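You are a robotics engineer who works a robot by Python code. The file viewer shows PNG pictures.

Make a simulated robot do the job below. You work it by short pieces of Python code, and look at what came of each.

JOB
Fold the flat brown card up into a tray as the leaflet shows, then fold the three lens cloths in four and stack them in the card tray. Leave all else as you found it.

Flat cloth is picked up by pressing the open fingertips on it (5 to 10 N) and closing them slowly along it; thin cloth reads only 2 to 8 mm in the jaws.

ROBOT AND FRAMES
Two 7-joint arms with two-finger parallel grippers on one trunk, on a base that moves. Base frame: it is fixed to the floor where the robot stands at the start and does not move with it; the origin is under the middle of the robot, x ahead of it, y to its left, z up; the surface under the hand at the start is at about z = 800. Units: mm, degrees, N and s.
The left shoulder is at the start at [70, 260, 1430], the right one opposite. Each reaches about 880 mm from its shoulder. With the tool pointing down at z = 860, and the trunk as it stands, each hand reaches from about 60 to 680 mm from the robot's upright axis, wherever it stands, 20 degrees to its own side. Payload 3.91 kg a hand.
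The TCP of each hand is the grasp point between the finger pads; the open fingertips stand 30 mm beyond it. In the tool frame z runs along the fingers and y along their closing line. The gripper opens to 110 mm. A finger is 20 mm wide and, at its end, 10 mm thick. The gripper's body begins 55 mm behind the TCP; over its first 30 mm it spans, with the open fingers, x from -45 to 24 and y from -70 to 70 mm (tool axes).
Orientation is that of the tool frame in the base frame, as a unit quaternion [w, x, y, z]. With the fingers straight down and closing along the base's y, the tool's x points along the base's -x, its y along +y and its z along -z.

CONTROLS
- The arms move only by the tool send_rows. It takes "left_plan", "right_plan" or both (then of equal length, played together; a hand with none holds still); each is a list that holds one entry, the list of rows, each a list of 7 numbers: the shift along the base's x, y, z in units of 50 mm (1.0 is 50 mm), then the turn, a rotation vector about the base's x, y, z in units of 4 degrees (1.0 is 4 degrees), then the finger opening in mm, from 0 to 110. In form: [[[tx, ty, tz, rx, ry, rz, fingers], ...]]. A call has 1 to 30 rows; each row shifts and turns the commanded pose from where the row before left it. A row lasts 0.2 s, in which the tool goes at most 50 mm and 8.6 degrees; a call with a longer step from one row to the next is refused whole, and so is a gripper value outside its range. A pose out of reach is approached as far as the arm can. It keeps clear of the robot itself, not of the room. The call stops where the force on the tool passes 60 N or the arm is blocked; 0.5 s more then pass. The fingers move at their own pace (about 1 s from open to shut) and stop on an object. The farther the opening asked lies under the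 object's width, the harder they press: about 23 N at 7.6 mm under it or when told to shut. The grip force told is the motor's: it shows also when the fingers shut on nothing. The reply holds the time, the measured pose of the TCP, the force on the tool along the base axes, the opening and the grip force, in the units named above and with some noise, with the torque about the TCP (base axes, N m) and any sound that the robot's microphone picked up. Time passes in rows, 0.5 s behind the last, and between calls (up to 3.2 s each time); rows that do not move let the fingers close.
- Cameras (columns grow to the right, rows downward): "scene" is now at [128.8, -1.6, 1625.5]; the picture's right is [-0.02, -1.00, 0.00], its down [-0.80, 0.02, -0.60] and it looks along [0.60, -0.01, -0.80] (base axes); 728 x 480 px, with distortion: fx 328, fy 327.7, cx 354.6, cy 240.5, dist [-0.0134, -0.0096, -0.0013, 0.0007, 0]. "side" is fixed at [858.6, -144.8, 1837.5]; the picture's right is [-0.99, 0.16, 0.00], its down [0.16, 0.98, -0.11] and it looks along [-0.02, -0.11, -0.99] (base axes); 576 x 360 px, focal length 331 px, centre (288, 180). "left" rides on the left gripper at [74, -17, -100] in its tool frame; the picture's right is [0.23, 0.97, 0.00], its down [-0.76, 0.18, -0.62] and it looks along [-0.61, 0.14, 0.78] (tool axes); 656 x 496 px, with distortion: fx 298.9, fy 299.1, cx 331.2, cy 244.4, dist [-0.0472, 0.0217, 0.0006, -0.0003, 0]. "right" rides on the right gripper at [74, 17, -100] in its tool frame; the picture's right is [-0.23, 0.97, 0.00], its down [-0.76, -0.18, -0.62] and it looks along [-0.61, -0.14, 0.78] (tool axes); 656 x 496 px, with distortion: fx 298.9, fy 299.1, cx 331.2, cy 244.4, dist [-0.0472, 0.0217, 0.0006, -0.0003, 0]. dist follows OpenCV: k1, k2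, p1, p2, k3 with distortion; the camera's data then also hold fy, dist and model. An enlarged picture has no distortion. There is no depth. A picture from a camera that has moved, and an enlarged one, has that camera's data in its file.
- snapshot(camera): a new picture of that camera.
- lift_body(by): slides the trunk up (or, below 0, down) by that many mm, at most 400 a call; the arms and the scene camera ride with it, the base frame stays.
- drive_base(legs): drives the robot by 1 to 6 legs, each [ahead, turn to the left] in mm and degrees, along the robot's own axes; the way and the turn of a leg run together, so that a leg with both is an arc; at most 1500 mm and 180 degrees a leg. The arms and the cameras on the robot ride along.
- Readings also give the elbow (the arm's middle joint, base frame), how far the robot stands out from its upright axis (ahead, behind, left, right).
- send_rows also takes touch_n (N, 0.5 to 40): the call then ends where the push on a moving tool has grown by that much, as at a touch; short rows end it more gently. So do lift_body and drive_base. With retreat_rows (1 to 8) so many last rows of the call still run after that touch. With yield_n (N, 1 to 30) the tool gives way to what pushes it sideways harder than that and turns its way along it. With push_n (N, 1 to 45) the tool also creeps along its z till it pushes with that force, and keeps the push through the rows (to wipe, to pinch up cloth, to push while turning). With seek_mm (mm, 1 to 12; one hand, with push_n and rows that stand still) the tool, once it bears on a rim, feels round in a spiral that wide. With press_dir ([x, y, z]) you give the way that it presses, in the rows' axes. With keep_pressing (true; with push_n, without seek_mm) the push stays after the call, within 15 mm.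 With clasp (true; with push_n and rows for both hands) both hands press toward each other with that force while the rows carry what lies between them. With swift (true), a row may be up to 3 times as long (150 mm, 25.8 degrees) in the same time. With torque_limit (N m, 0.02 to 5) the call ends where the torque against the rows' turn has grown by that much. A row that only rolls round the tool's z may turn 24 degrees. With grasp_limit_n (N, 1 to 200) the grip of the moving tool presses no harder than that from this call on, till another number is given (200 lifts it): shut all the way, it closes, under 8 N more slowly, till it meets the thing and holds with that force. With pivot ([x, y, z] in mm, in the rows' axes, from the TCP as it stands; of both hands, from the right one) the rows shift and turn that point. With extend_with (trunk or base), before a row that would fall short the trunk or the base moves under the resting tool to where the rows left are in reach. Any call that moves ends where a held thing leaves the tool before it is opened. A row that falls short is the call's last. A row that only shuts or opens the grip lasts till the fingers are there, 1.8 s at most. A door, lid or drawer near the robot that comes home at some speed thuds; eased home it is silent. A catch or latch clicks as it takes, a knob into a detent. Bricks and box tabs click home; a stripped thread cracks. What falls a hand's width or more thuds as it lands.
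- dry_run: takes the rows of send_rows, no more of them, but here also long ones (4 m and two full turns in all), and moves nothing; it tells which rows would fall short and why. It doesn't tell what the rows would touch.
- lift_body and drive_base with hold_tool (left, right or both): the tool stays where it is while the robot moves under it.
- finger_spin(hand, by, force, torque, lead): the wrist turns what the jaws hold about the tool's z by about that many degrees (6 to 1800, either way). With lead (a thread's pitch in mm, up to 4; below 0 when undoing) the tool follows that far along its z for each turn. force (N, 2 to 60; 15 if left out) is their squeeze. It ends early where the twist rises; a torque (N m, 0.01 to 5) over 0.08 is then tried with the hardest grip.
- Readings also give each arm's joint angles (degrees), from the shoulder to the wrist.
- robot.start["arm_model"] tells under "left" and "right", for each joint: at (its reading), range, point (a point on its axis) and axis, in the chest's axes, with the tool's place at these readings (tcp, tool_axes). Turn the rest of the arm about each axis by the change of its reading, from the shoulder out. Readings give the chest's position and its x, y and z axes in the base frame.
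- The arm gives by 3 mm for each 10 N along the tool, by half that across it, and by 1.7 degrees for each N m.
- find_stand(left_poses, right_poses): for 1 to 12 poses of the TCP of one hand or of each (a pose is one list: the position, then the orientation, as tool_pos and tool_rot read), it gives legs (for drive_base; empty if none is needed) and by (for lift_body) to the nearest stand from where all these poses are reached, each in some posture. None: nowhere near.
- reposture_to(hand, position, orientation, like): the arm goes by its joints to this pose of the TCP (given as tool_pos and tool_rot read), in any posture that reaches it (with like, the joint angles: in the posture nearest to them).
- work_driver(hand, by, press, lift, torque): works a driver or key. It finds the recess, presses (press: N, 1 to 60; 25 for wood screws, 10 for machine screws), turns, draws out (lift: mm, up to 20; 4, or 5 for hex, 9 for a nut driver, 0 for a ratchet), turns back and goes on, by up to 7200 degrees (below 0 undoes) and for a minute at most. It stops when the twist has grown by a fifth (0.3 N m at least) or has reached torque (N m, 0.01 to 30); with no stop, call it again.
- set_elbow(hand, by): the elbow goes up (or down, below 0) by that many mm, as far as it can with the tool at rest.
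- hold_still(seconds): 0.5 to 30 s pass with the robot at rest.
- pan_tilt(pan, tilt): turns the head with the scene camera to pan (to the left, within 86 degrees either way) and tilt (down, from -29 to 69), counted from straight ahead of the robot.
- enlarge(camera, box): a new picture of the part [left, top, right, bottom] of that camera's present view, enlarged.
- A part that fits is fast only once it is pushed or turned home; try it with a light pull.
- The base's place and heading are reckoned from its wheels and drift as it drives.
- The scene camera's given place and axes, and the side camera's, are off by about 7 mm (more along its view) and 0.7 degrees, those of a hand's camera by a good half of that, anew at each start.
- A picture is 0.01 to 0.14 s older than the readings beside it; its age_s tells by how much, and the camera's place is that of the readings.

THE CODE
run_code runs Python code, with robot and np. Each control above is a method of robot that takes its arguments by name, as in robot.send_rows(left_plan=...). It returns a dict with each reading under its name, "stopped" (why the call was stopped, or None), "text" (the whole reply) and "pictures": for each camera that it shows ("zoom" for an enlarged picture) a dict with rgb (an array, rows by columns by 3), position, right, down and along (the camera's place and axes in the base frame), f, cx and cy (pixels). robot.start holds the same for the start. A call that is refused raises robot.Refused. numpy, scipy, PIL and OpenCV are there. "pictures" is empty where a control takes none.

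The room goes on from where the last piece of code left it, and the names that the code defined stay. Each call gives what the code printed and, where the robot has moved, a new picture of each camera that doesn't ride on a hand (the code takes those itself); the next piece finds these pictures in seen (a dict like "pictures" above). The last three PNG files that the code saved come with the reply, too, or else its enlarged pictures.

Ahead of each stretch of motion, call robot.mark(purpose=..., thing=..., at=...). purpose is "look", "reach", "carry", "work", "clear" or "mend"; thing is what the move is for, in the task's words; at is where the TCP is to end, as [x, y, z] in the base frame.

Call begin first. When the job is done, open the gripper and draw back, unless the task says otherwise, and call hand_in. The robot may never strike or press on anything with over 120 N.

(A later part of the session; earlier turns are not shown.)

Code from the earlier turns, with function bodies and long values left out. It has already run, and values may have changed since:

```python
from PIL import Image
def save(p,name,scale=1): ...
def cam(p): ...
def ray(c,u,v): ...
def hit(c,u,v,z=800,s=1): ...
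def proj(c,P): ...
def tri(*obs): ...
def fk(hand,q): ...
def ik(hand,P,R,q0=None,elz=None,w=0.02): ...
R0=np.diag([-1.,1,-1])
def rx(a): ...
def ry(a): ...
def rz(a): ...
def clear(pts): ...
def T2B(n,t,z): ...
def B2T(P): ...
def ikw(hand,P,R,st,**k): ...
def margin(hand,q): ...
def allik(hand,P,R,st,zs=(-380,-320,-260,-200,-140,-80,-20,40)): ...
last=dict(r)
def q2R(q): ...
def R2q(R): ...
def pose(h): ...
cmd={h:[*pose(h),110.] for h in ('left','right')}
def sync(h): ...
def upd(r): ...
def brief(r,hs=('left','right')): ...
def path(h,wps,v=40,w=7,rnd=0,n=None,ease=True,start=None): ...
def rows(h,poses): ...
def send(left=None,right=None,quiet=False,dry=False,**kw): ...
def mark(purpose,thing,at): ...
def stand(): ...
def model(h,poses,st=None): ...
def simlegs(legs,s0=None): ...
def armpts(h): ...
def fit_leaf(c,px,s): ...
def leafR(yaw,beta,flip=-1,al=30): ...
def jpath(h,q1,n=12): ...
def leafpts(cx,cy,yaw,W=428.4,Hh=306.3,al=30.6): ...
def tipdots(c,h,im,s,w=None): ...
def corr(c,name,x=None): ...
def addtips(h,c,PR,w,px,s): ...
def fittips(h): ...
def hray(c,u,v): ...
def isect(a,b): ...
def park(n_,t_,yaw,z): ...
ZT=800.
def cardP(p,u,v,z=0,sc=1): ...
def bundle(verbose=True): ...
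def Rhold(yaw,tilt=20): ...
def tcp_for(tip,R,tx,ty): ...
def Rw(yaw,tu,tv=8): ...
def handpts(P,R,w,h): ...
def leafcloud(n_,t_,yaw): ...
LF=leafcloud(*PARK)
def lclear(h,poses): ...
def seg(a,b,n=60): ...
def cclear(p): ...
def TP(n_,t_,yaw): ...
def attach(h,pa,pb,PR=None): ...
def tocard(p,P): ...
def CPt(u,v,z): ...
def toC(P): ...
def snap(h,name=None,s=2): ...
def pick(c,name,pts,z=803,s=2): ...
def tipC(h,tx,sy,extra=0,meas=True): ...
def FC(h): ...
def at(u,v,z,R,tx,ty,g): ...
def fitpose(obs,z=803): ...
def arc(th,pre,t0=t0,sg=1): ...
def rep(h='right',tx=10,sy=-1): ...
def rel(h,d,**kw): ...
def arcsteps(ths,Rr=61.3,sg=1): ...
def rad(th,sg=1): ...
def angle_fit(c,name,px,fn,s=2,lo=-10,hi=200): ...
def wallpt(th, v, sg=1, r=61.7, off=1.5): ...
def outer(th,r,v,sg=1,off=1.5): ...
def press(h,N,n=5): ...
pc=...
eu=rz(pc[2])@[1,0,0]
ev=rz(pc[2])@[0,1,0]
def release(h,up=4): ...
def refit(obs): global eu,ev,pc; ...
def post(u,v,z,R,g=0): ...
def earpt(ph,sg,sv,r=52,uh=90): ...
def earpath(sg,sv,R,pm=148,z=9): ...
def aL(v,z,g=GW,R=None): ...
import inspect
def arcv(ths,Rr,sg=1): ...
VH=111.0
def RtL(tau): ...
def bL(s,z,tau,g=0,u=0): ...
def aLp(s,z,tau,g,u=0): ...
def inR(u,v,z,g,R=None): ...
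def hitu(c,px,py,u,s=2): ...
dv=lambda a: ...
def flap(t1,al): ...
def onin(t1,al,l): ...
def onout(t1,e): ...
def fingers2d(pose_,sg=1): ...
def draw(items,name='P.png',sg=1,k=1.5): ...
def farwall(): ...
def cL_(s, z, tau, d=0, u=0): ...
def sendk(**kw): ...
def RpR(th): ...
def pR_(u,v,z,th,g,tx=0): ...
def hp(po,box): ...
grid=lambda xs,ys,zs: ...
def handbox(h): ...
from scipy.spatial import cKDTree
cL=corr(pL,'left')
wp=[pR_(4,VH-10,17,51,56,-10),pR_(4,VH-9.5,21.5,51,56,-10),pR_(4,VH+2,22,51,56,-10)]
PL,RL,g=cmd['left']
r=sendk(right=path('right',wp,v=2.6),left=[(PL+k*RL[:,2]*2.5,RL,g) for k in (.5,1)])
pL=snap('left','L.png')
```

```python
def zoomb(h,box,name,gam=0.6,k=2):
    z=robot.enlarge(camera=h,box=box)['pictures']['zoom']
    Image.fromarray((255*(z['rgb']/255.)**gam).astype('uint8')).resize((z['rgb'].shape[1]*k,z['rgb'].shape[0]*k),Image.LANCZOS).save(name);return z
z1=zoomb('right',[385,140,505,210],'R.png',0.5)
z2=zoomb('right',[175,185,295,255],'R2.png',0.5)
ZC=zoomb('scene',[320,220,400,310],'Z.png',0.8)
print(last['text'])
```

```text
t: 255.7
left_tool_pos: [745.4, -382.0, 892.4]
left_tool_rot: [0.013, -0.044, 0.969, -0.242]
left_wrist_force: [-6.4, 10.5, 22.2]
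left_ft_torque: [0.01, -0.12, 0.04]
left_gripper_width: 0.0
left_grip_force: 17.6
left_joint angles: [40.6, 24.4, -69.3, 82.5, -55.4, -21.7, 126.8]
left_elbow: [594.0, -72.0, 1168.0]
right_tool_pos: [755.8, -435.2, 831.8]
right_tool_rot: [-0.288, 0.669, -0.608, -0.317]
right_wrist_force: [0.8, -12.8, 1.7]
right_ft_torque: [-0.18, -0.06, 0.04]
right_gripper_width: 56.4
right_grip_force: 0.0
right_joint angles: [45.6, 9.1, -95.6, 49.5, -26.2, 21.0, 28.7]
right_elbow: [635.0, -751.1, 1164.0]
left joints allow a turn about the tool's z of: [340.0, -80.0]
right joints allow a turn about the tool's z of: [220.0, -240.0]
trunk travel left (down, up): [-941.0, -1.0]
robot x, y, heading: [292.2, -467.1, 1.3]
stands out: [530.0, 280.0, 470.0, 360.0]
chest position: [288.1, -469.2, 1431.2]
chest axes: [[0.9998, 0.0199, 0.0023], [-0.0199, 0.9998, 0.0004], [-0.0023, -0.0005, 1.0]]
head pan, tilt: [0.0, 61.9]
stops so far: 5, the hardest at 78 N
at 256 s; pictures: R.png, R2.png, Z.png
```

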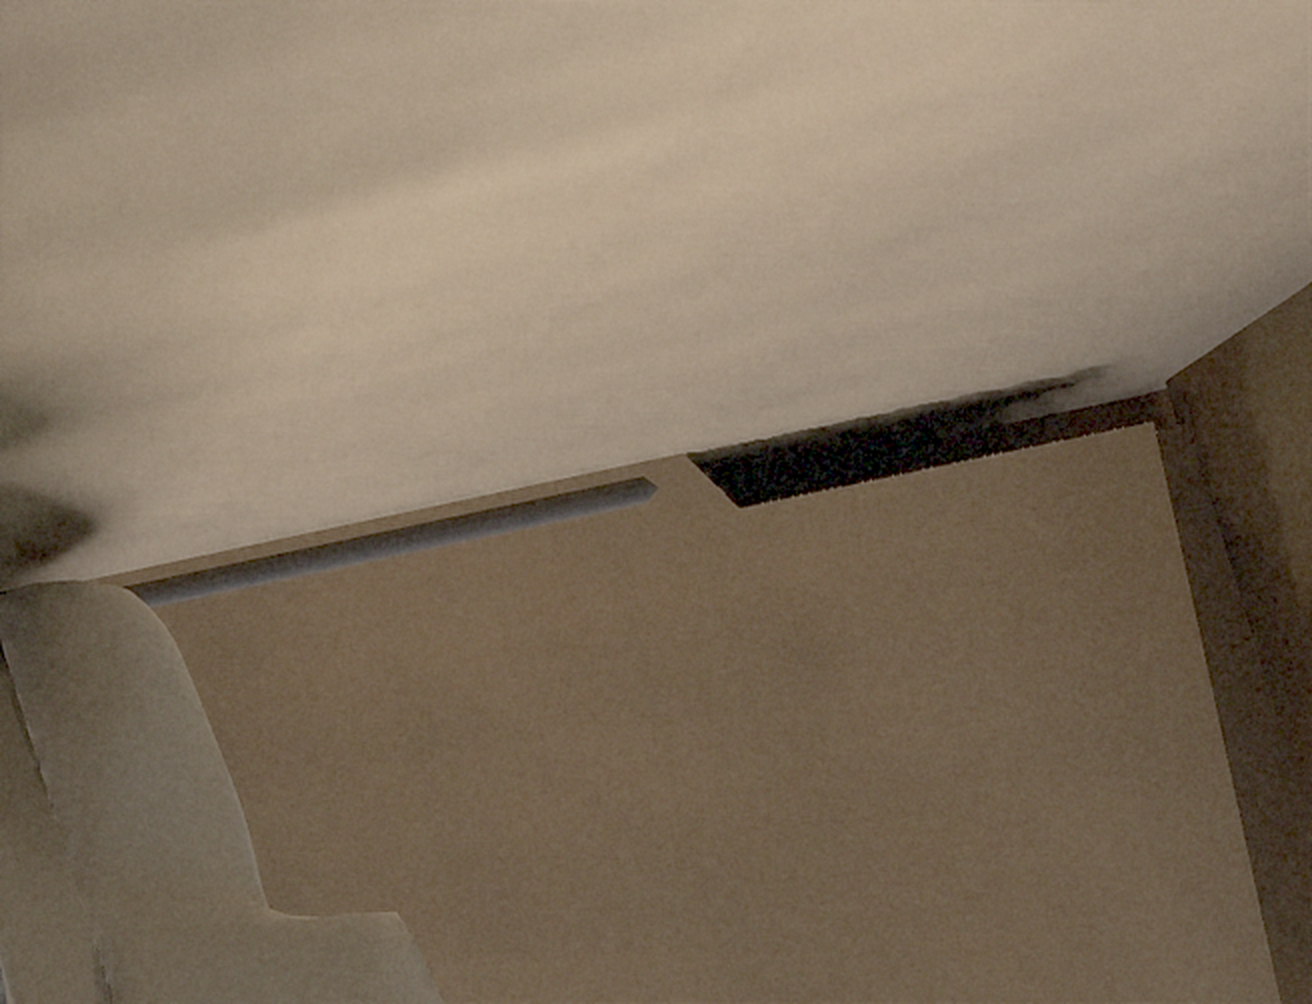

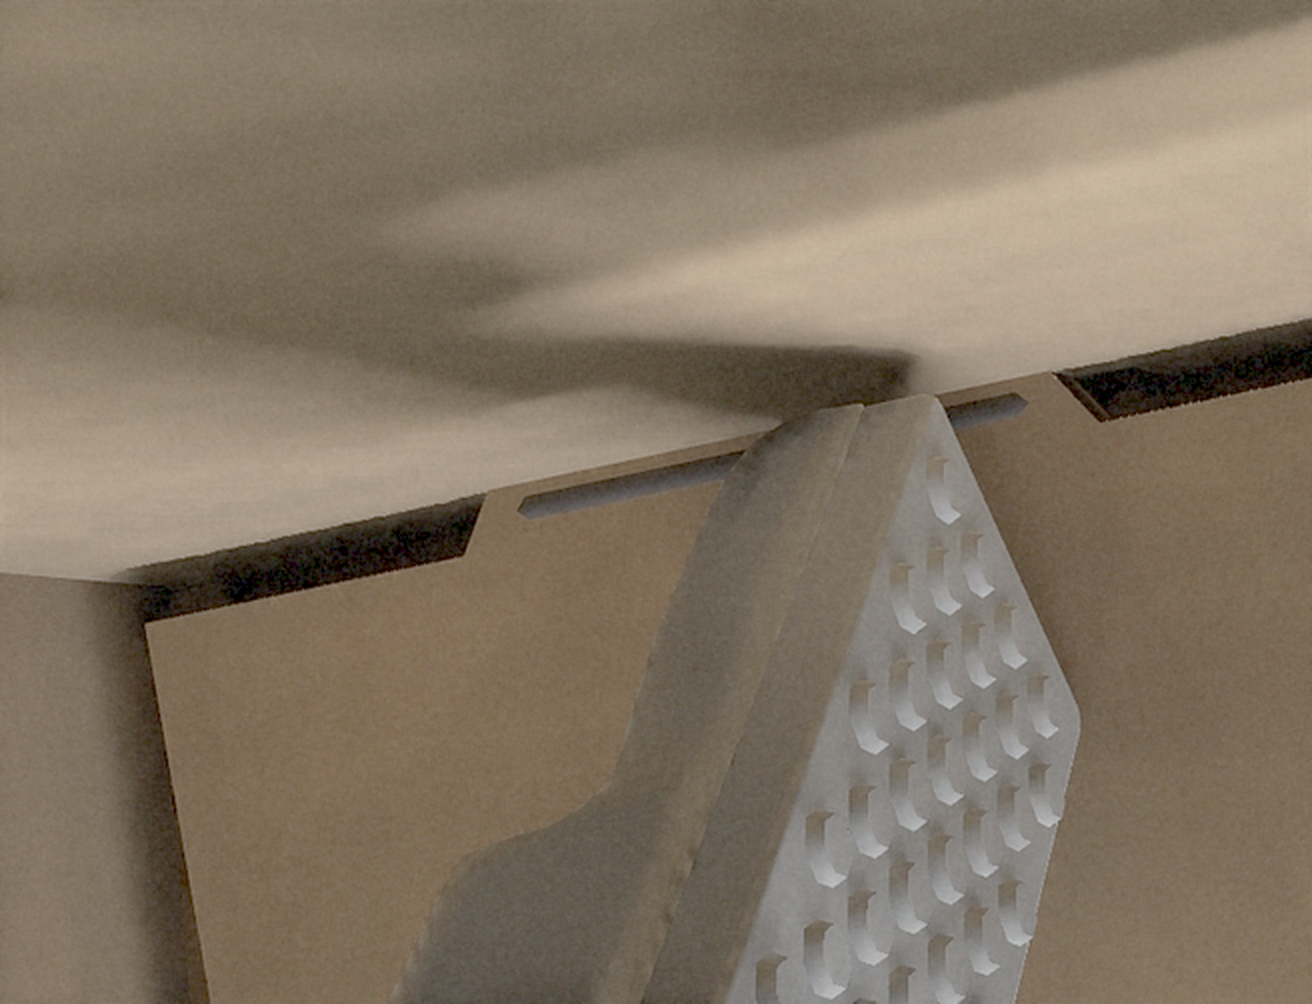

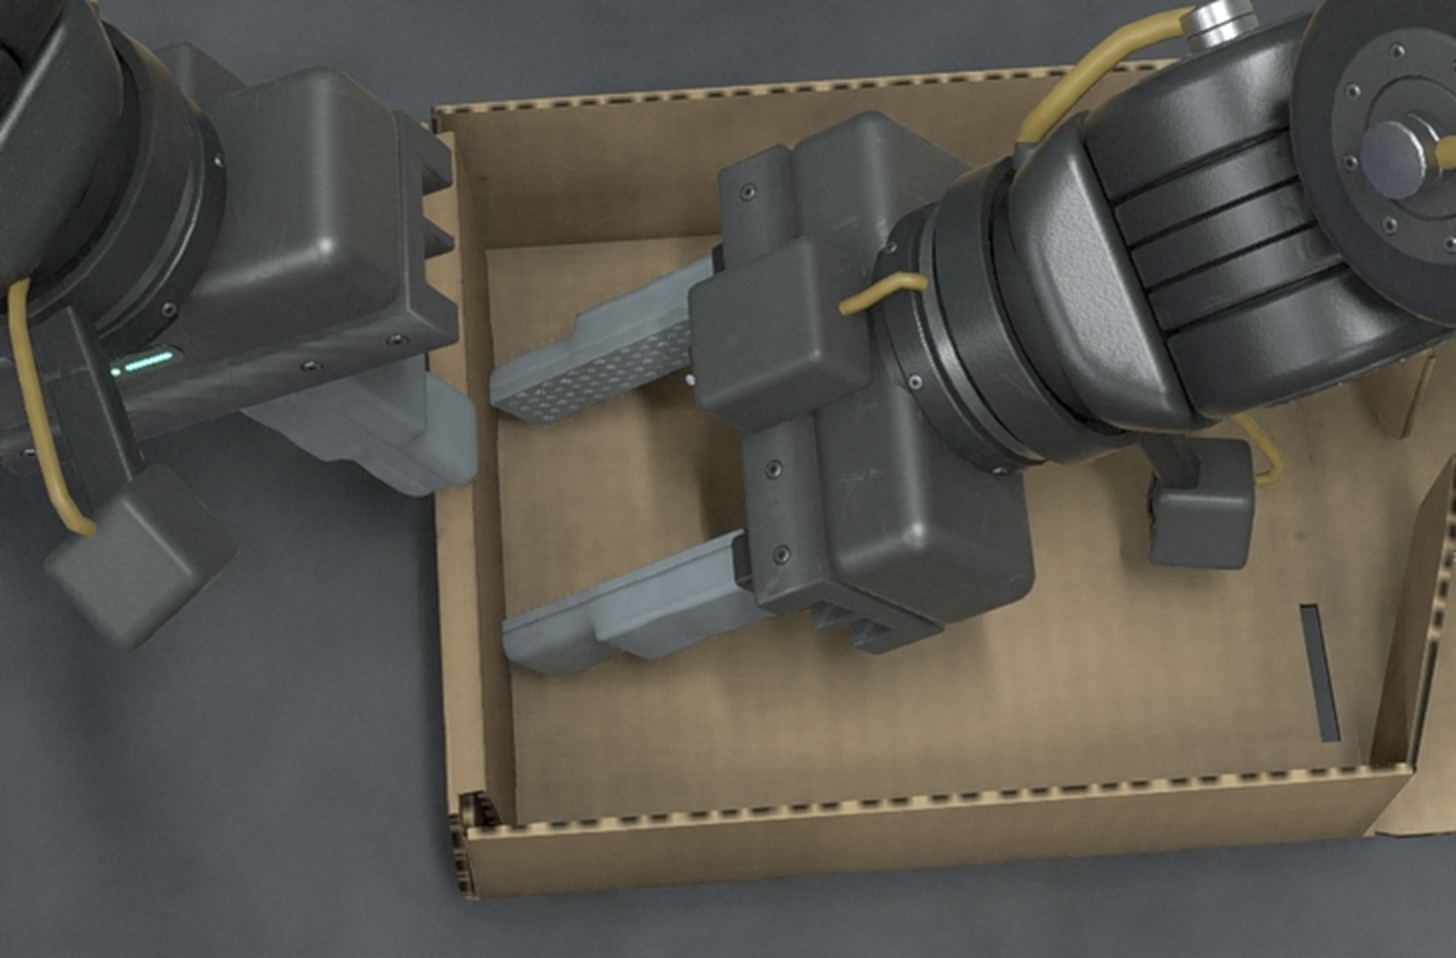

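```python
lf=path('left',[cL_(0.35,59.6,40,0,-1)],n=3)
rt=[tuple(cmd['right'])]*2+path('right',[pR_(3.5,VH+6.5,22.5,51,56,-10)],n=4)
r=sendk(left=lf,right=rt)
print('right edge',tipC('right',-10,0)-[0,VH,0],FC('right'),'left',tipC('left',0,0)-[0,VH,0],FC('left'))
pL=snap('left','L.png');z1=zoomb('right',[385,140,505,210],'R.png',0.5)
```

```text
t 257.2 stopped: None
  left [ 745.2 -376.5  889.1] z [0.059, -0.644, -0.763] F [-3.7, 10.3, 19.2] M [-0.09, 0.01, -0.04] w 0.0 g 18.1 q [35.9, 27.9, -65.8, 80.4, -47.8, -9.1, 117.8] el [567.0, -51.0, 1157.0]
  right [ 755.  -431.3  831.7] z [-0.074, 0.77, -0.633] F [1.1, -14.0, 0.6] M [-0.2, -0.06, 0.07] w 56.4 g 0.1 q [45.5, 8.7, -95.5, 49.5, -26.2, 20.5, 28.9] el [635.0, -749.0, 1164.0]
  > left joints allow a turn about the tool's z of: [330.0, -90.0]
  > right joints allow a turn about the tool's z of: [220.0, -240.0]
  > stops so far: 5, the hardest at 78 N
right edge [ 6.79 -2.23 20.44] [ -0.25 -14.04   0.6 ] left [ 2.18  4.32 66.21] [-2.7  10.61 19.2 ]
at 257 s; pictures: scene, side, L.png, R.png
```

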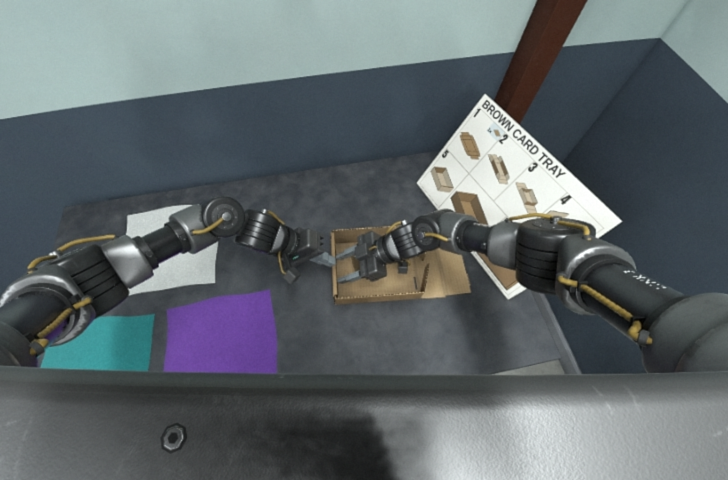

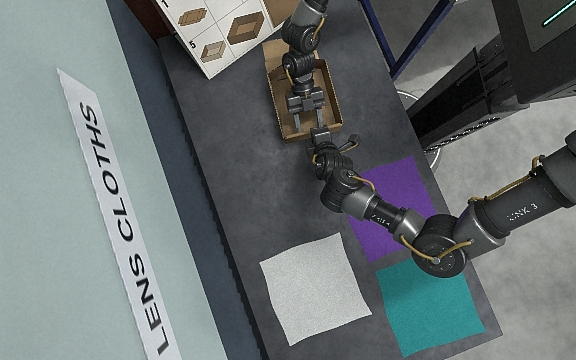

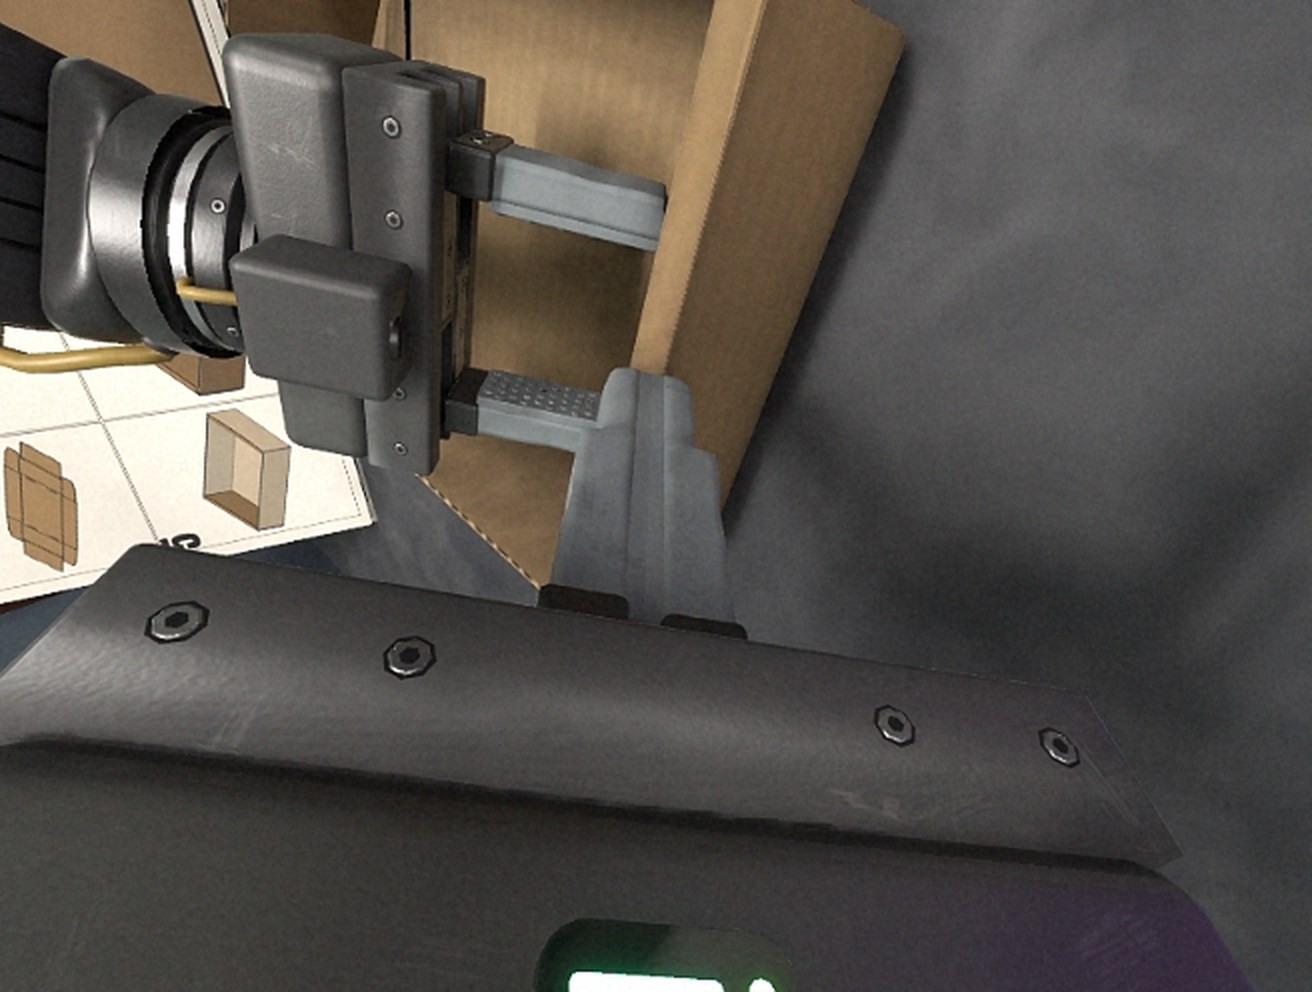

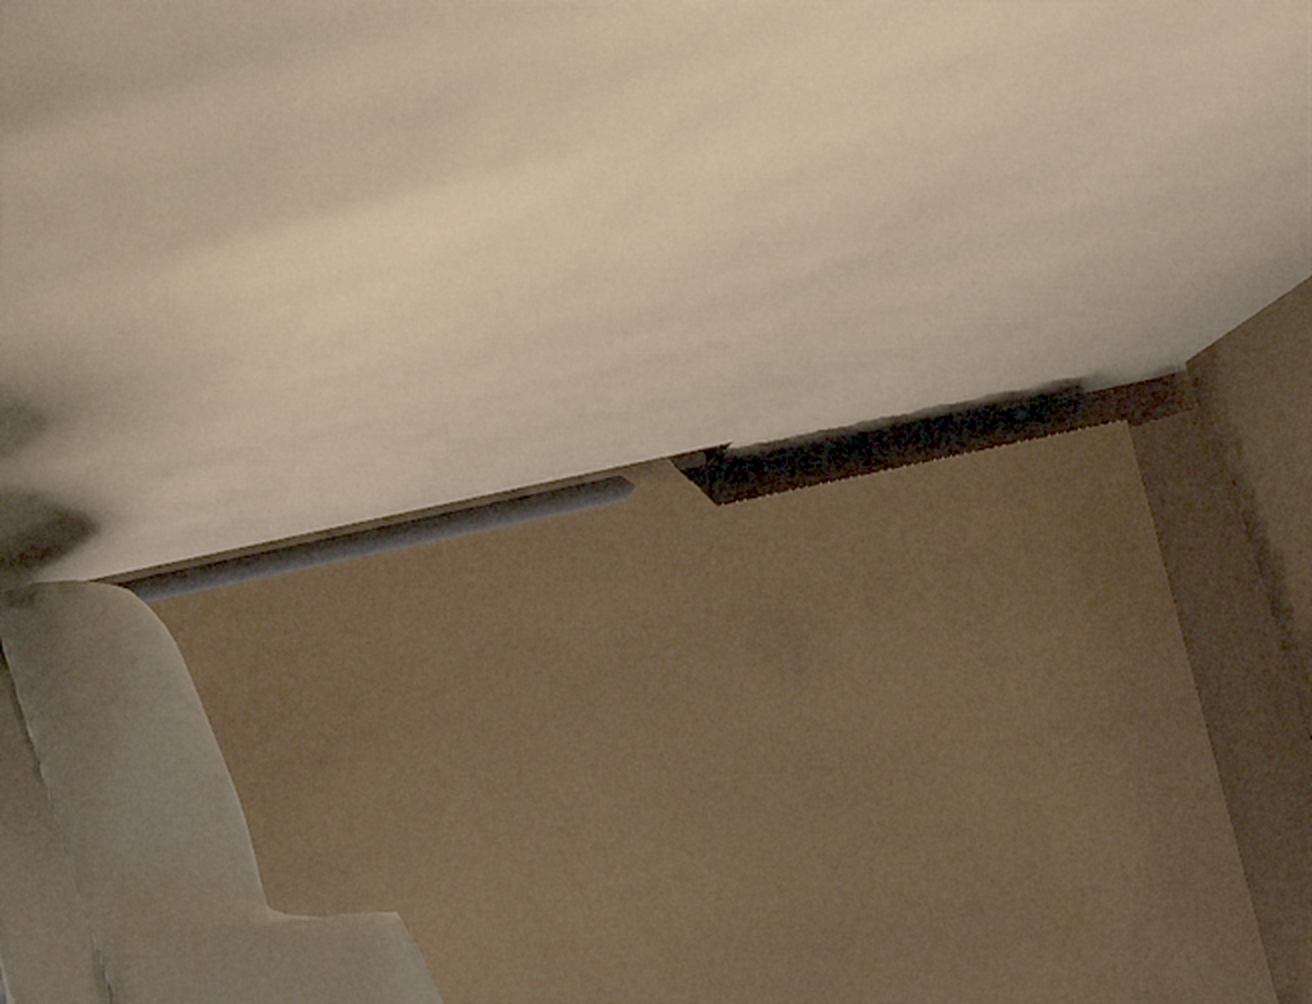

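```python
mark('work','rim of the left end wall',cL_(3.6,64.3,3)[0])
lf=path('left',[cL_(1,56.7,25,0,-2),cL_(1.7,52.8,12,0,-3),cL_(2.4,49.5,3,0,-4)],v=4,w=6)
rt=path('right',[pR_(4,VH+2.5,21.5,51,56,-10)],n=3)
r=sendk(left=lf,right=rt)
print('right edge',tipC('right',-10,0)-[0,VH,0],FC('right'),'left',tipC('left',0,0)-[0,VH,0],FC('left'))
pL=snap('left','L.png');z1=zoomb('right',[385,140,505,210],'R.png',0.5);z2=zoomb('right',[175,185,295,255],'R2.png',0.5)
```

```text
t 259.1 stopped: None
  left [ 747.  -394.8  895.5] z [0.014, -0.047, -0.999] F [1.4, 9.5, 42.9] M [0.16, 0.08, -0.03] w 0.0 g 17.8 q [49.6, 9.5, -76.4, 72.6, -77.8, -38.1, 147.6] el [648.0, -169.0, 1191.0]
  right [ 754.7 -431.6  831.5] z [-0.074, 0.773, -0.63] F [0.6, -7.7, 0.5] M [-0.13, -0.04, 0.02] w 56.4 g 0.1 q [45.4, 8.7, -95.5, 49.1, -26.1, 21.0, 28.7] el [635.0, -749.0, 1163.0]
  > left joints allow a turn about the tool's z of: [350.0, -40.0]
  > right joints allow a turn about the tool's z of: [220.0, -240.0]
  > heard: click, click
  > stops so far: 5, the hardest at 78 N
right edge [ 6.46 -2.45 20.35] [-0.14 -7.72  0.5 ] left [ 2.6   3.87 65.54] [ 2.3   9.32 42.9 ]
at 259 s; pictures: scene, side, L.png, R.png, R2.png
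```

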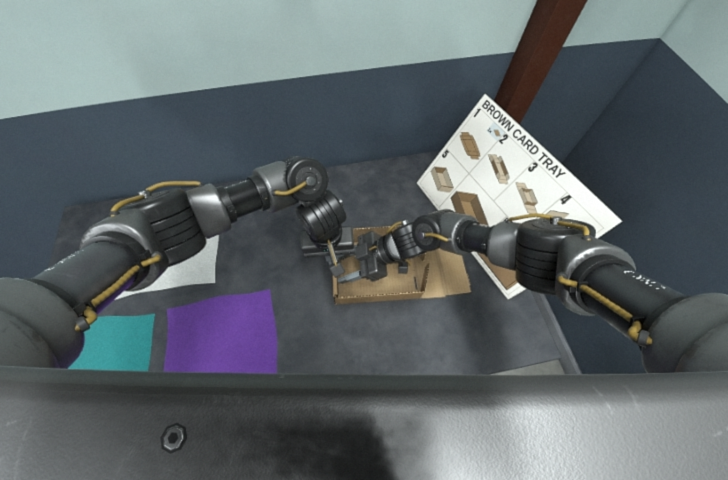

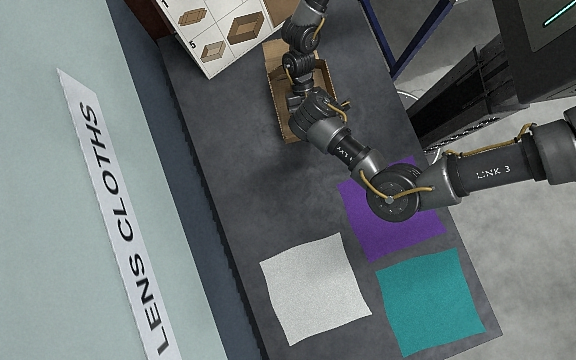

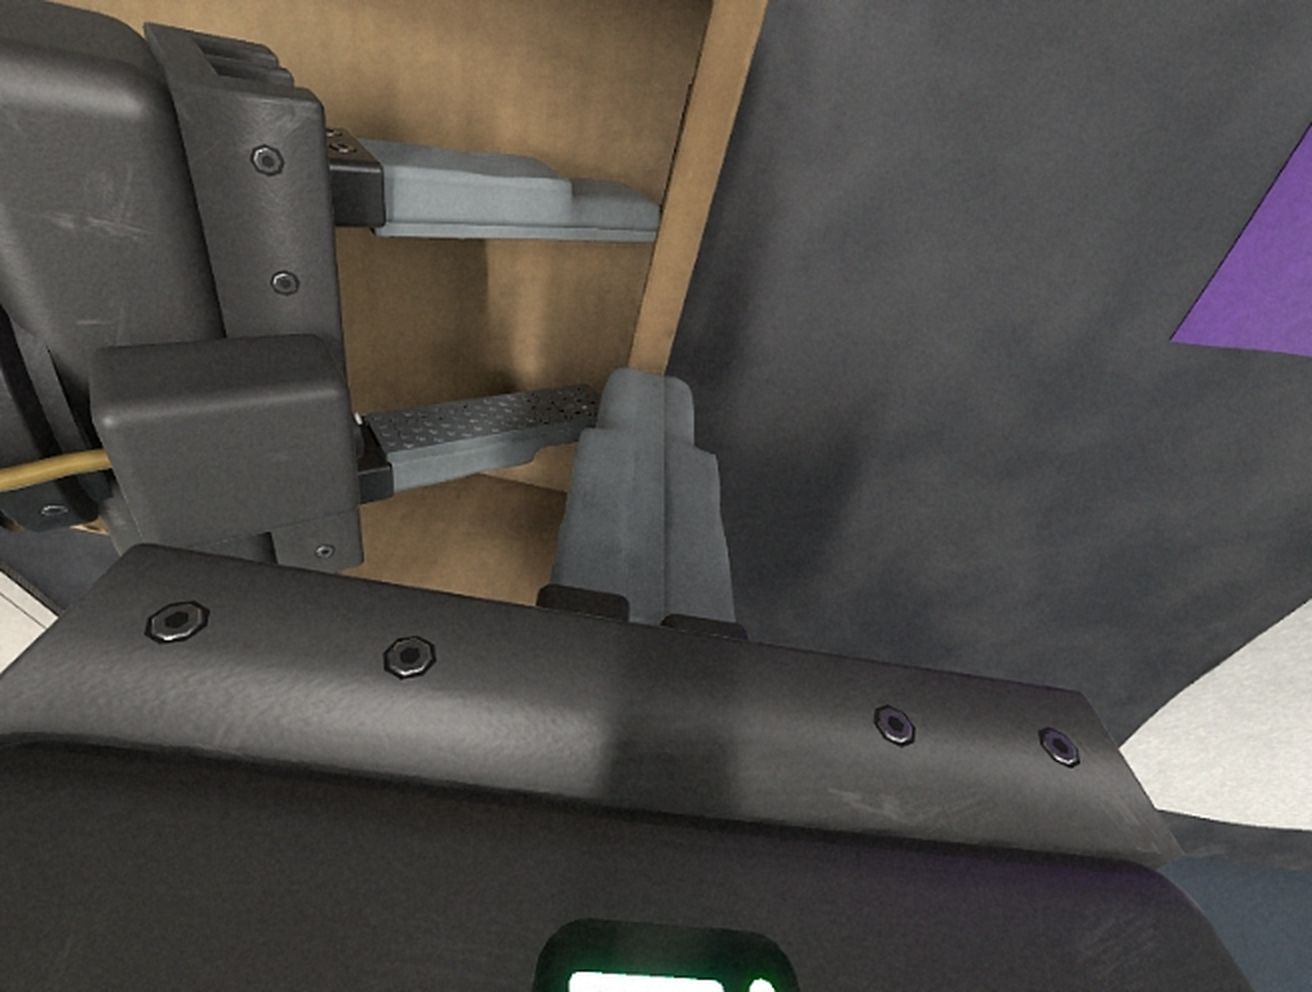

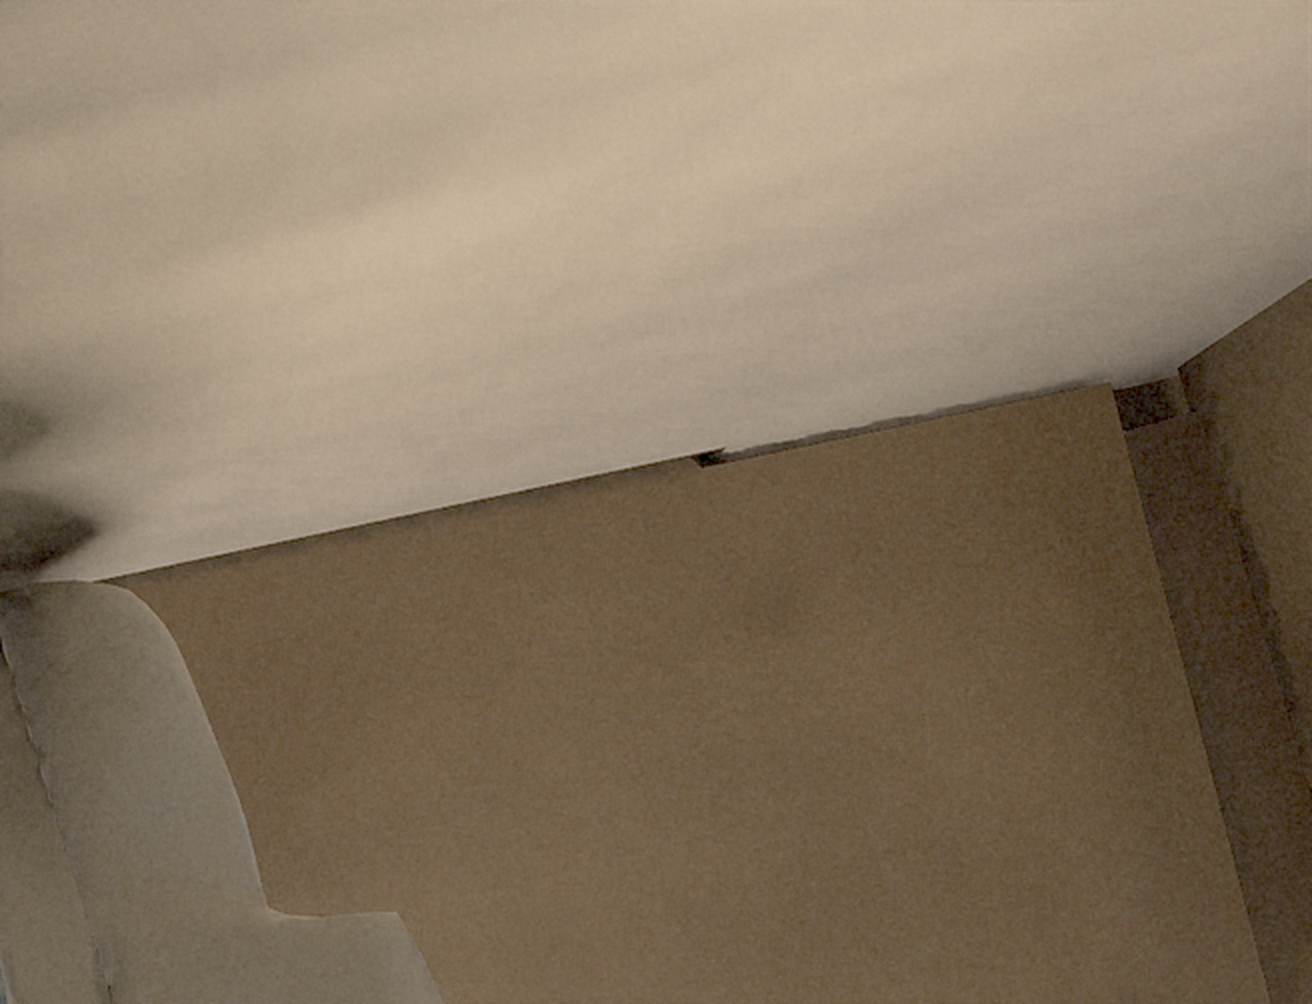

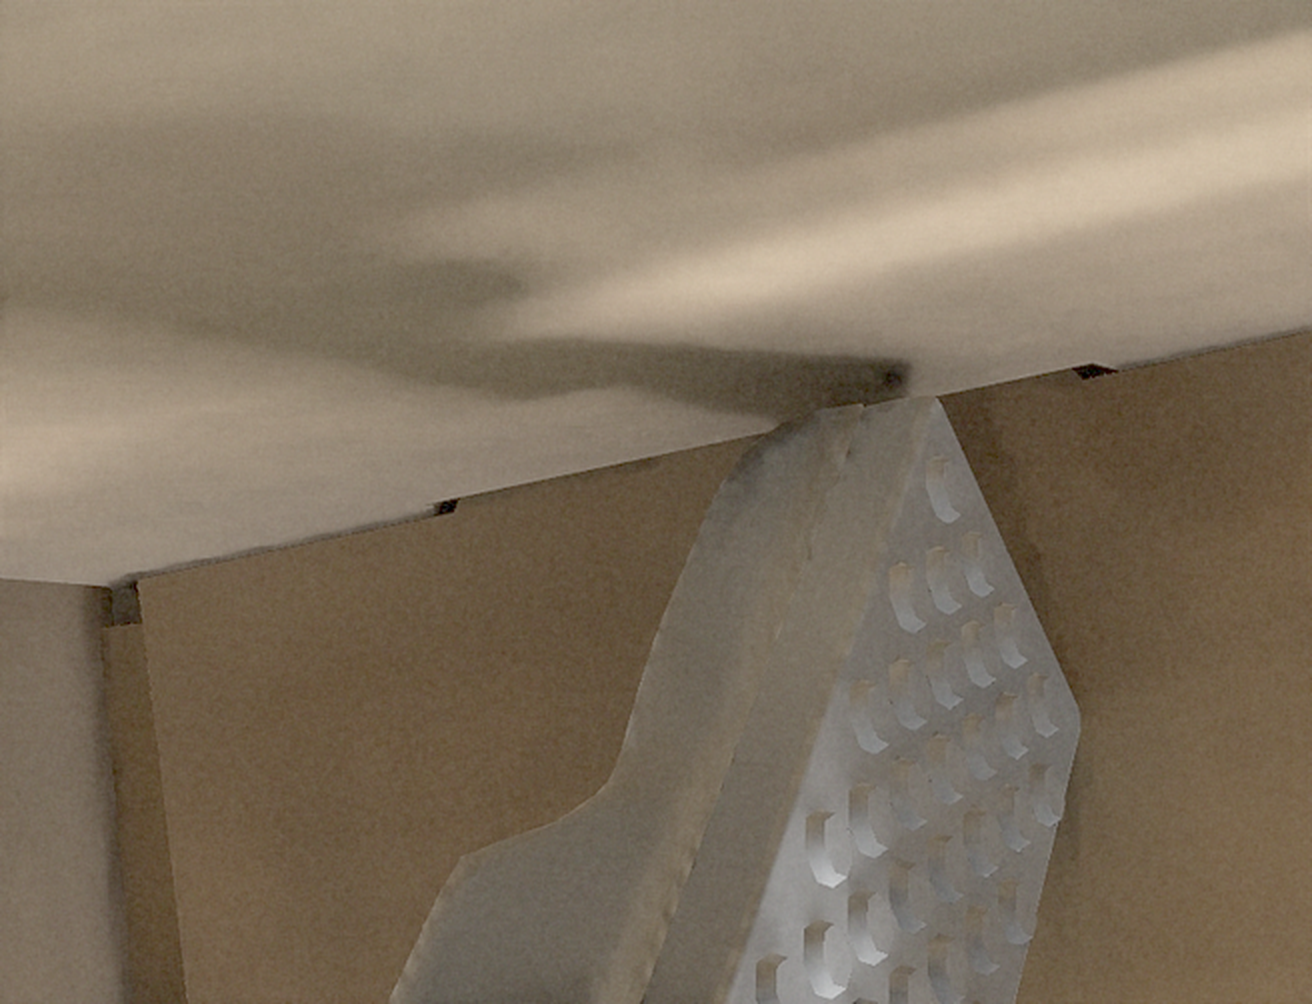

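```python
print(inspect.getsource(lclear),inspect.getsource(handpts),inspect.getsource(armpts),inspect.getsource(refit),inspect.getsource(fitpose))
print(type(LF),np.shape(LF) if not hasattr(LF,'data') or isinstance(LF,np.ndarray) else LF.data.shape)
pc0=np.array(pc,float).copy()
def RtR(tau): return rz(pc[2])@rx(tau)@R0
def bR(s,z,tau,g=0,u=0): return at(u,-(VH+s),z,RtR(tau),0,(g/2+10),g)
def aRp(s,z,tau,g,u=0): return at(u,-(VH+s),z,RtR(tau),0,-g/2,g)
def cR_(s,z,tau,d=0,u=0): return post(u,-(VH+s-d*np.sin(np.radians(tau))),z-d*np.cos(np.radians(tau)),RtR(tau),0)
def pL_(u,v,z,th,g,tx=0): return at(u,v,z,Rhold(pc[2],th),tx,0,g)
def setpc(p):
    global pc,eu,ev
    pc=np.array(p,float);eu=rz(pc[2])@[1,0,0];ev=rz(pc[2])@[0,1,0]
ZS=robot.enlarge(camera='side',box=[230,10,400,160])['pictures']['zoom']; save(ZS,'S.png',2)
ZC=robot.enlarge(camera='scene',box=[320,200,520,330])['pictures']['zoom']; save(ZC,'Z.png',2)
```

```text
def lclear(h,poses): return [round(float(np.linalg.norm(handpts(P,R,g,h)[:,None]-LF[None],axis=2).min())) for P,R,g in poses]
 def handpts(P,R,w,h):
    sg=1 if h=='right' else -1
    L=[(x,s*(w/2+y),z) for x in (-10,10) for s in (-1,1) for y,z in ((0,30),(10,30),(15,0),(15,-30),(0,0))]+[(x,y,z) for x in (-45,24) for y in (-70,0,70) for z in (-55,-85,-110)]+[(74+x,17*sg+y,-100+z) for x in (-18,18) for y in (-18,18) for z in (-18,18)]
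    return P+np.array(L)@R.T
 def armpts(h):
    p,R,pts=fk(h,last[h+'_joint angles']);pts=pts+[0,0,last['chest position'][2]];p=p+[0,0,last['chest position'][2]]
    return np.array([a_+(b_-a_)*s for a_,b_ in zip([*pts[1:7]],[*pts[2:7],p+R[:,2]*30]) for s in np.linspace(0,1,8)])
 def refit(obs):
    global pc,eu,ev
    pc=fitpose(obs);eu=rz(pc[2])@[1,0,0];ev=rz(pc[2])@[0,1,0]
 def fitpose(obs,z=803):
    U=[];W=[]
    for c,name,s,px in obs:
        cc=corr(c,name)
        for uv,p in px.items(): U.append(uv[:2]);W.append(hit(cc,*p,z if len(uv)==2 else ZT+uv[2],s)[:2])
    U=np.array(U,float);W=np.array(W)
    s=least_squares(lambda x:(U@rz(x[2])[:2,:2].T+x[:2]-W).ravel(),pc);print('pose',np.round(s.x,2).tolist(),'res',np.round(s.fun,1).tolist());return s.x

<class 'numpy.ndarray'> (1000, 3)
at 259 s; pictures: S.png, Z.png
```

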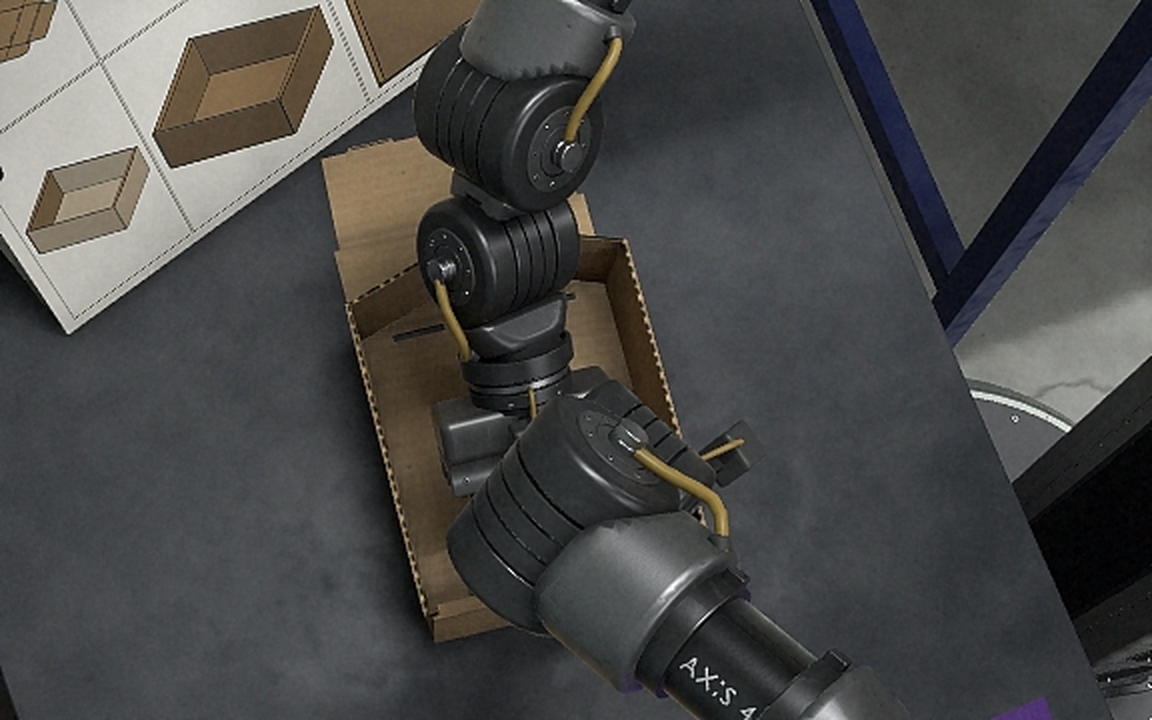

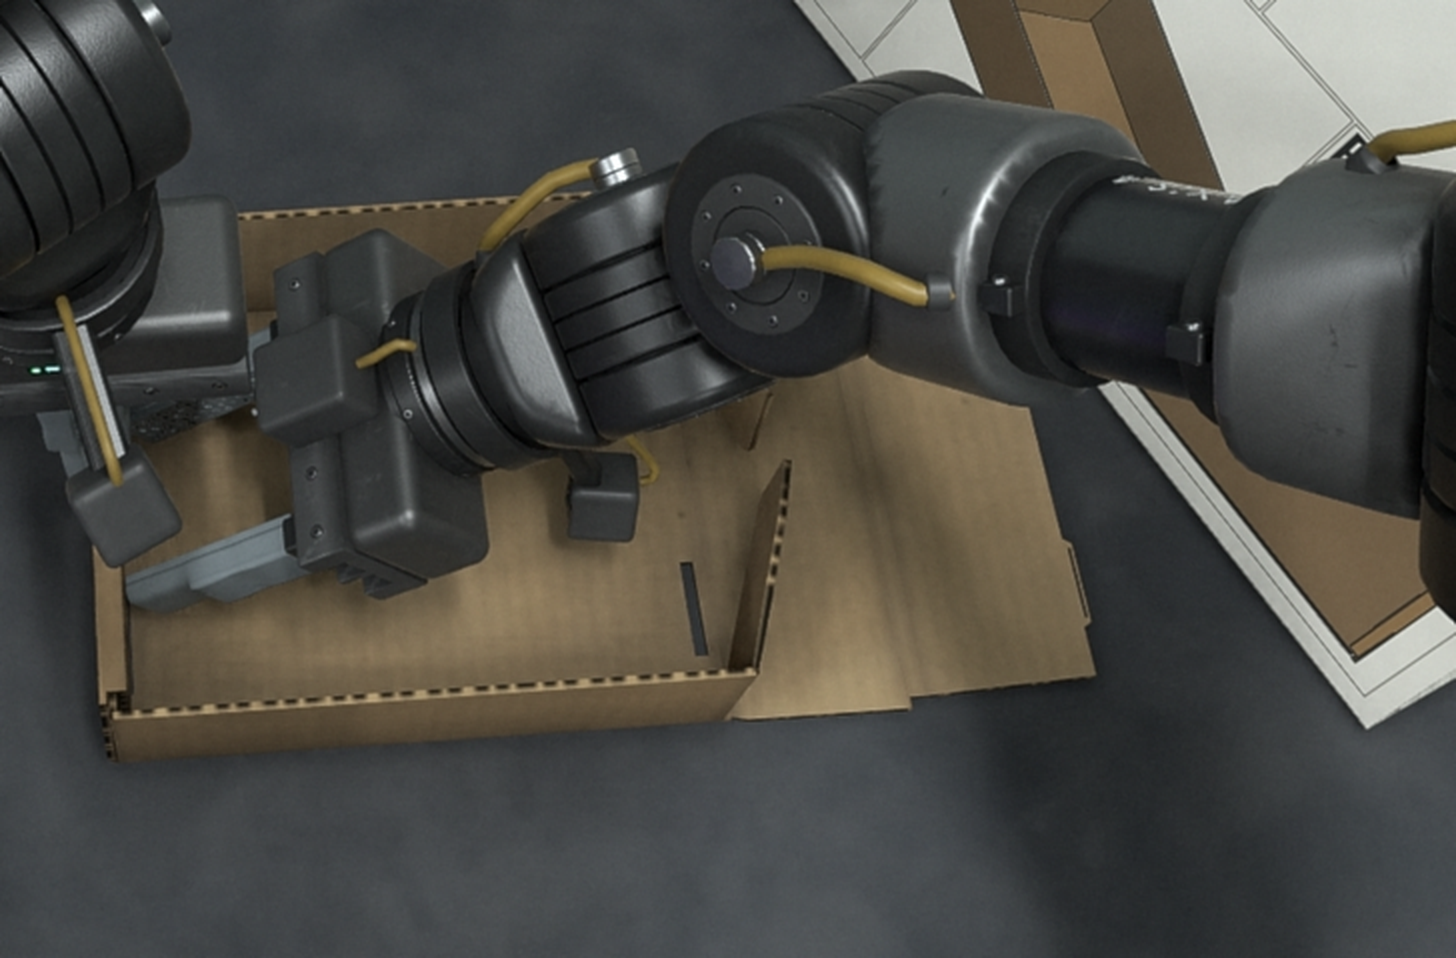

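```python
LFt=cKDTree(LF)
def armclear(h,poses):
    o=[]
    for (q,e,a,pts,P,R),po in zip(model(h,poses),poses):
        seg=np.array([a_+(b_-a_)*s for a_,b_ in zip(pts[3:6],pts[4:7]) for s in np.linspace(0,1,6)]+[P-R[:,2]*110])
        o.append((round(LFt.query(handpts(*po,h))[0].min()),round(LFt.query(seg)[0].min()-58),round(e,1),int(q[3]),int(q[4]),int(q[6])))
    return o
for dv_ in (90,110,130):
    setpc([*(pc0[:2]+rz(pc0[2])[:2,:2]@[0,8.7+dv_]),pc0[2]])
    ps=[aRp(131,2,4.5,66),aRp(101,53,4.5,66),bR(138,6,10),bR(61,83,12),bR(45,75,40,55),aRp(58,9,62,55),aRp(0,50,51,46),cR_(-7,65,3)]
    print(dv_,pc.round(0),armclear('right',ps))
    print('   left',[(round(m[1],1),np.round(m[0]).astype(int).tolist()) for m in model('left',[(CPt(0,130,150),rz(-45)@RtL(8),0),pL_(0,40,3,14,50),pL_(0,-101,22,51,56,-10)])])
setpc(pc0)
```

```text
90 [ 746. -413.    6.] [(90, 130, np.float64(0.0), 68, -61, 121), (137, 172, np.float64(0.0), 76, -71, 133), (41, 79, np.float64(0.0), 69, -57, 114), (137, 160, np.float64(0.0), 83, -68, 132), (71, 84, np.float64(0.0), 70, -50, 107), (45, 24, np.float64(0.0), 44, -41, 96), (127, 119, np.float64(0.0), 69, -41, 111), (206, 223, np.float64(0.0), 73, -70, 145)]
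   left [(np.float64(0.0), [55, 27, -76, 91, -83, -24, 107]), (np.float64(0.0), [51, 18, -96, 73, -48, -21, 48]), (np.float64(0.0), [41, 13, -89, 59, -23, 10, 31])]
110 [ 744. -393.    6.] [(105, 145, np.float64(0.0), 67, -62, 123), (154, 180, np.float64(0.0), 75, -72, 134), (56, 95, np.float64(0.0), 69, -57, 116), (153, 164, np.float64(0.0), 82, -69, 133), (87, 97, np.float64(0.0), 70, -50, 108), (61, 39, np.float64(0.0), 45, -42, 96), (143, 132, np.float64(0.0), 69, -42, 111), (221, 235, np.float64(0.0), 70, -70, 145)]
   left [(np.float64(0.0), [54, 30, -75, 92, -83, -23, 105]), (np.float64(0.0), [50, 20, -94, 75, -49, -21, 46]), (np.float64(0.0), [40, 16, -87, 60, -24, 10, 30])]
130 [ 743. -373.    6.] [(121, 161, np.float64(0.0), 66, -62, 124), (171, 190, np.float64(0.0), 73, -72, 135), (72, 110, np.float64(0.0), 69, -58, 117), (168, 170, np.float64(0.0), 81, -69, 134), (102, 110, np.float64(0.0), 71, -50, 109), (76, 55, np.float64(0.0), 46, -42, 97), (158, 145, np.float64(0.0), 68, -42, 111), (237, 249, np.float64(0.0), 67, -71, 144)]
   left [(np.float64(0.0), [53, 33, -75, 93, -83, -23, 103]), (np.float64(0.0), [50, 23, -93, 76, -49, -21, 45]), (np.float64(0.0), [39, 18, -86, 62, -25, 11, 28])]
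at 259 s; pictures: none, as the robot has not moved
```

```python
SH=115
mark('carry','card tray',pR_(4,VH-2.5+SH,21.5,51,56,-10)[0])
PL,RL,g=cmd['left']
up=[(PL+[0,0,d]+e*eu,RL,g) for d,e in ((6,1.5),(14,3.5),(22,4.5),(34,4.5))]
lf=up+path('left',[(CPt(0,VH+60,125),rz(-25)@RtL(6),8),pL_(0,VH+SH+35,100,14,44)],v=18,w=7.5,rnd=10,start=up[-1])
P0=pR_(4,VH-1.5,21.5,51,56,-10)
rt=path('right',[P0],n=2)+[P0]*3+path('right',[pR_(4,VH-2.5+SH,21.5,51,56,-10)],v=13,start=P0)
print(len(lf),len(rt));r=send(left=lf,right=rt,dry=True)
if 'every row' in r['text']:
    r=send(left=lf,right=rt)
ZS=robot.enlarge(camera='side',box=[240,40,410,190])['pictures']['zoom']; save(ZS,'S.png',2)
ZC=robot.enlarge(camera='scene',box=[270,200,470,330])['pictures']['zoom']; save(ZC,'Z.png',2)
```

```text
18 16
every row is in reach
t 264.2 stopped: None
  left [ 730.2 -242.9  929.6] z [0.026, -0.238, -0.971] F [0.1, -0.1, 0.1] M [0.02, 0.01, -0.01] w 45.0 g 0.1 q [63.3, 39.0, -100.3, 98.4, -52.6, -17.0, 56.1] el [629.0, 13.0, 1285.0]
  right [ 741.5 -317.5  833.6] z [-0.079, 0.777, -0.625] F [-0.2, -0.3, 0.7] M [-0.05, -0.03, -0.03] w 56.4 g 0.1 q [44.4, -7.7, -96.1, 33.8, -25.5, 20.7, 30.1] el [621.0, -641.0, 1163.0]
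  > left joints allow a turn about the tool's z of: [240.0, -120.0]
  > right joints allow a turn about the tool's z of: [100.0, -250.0]
  > stops so far: 5, the hardest at 78 N
at 264 s; pictures: scene, side, S.png, Z.png
```

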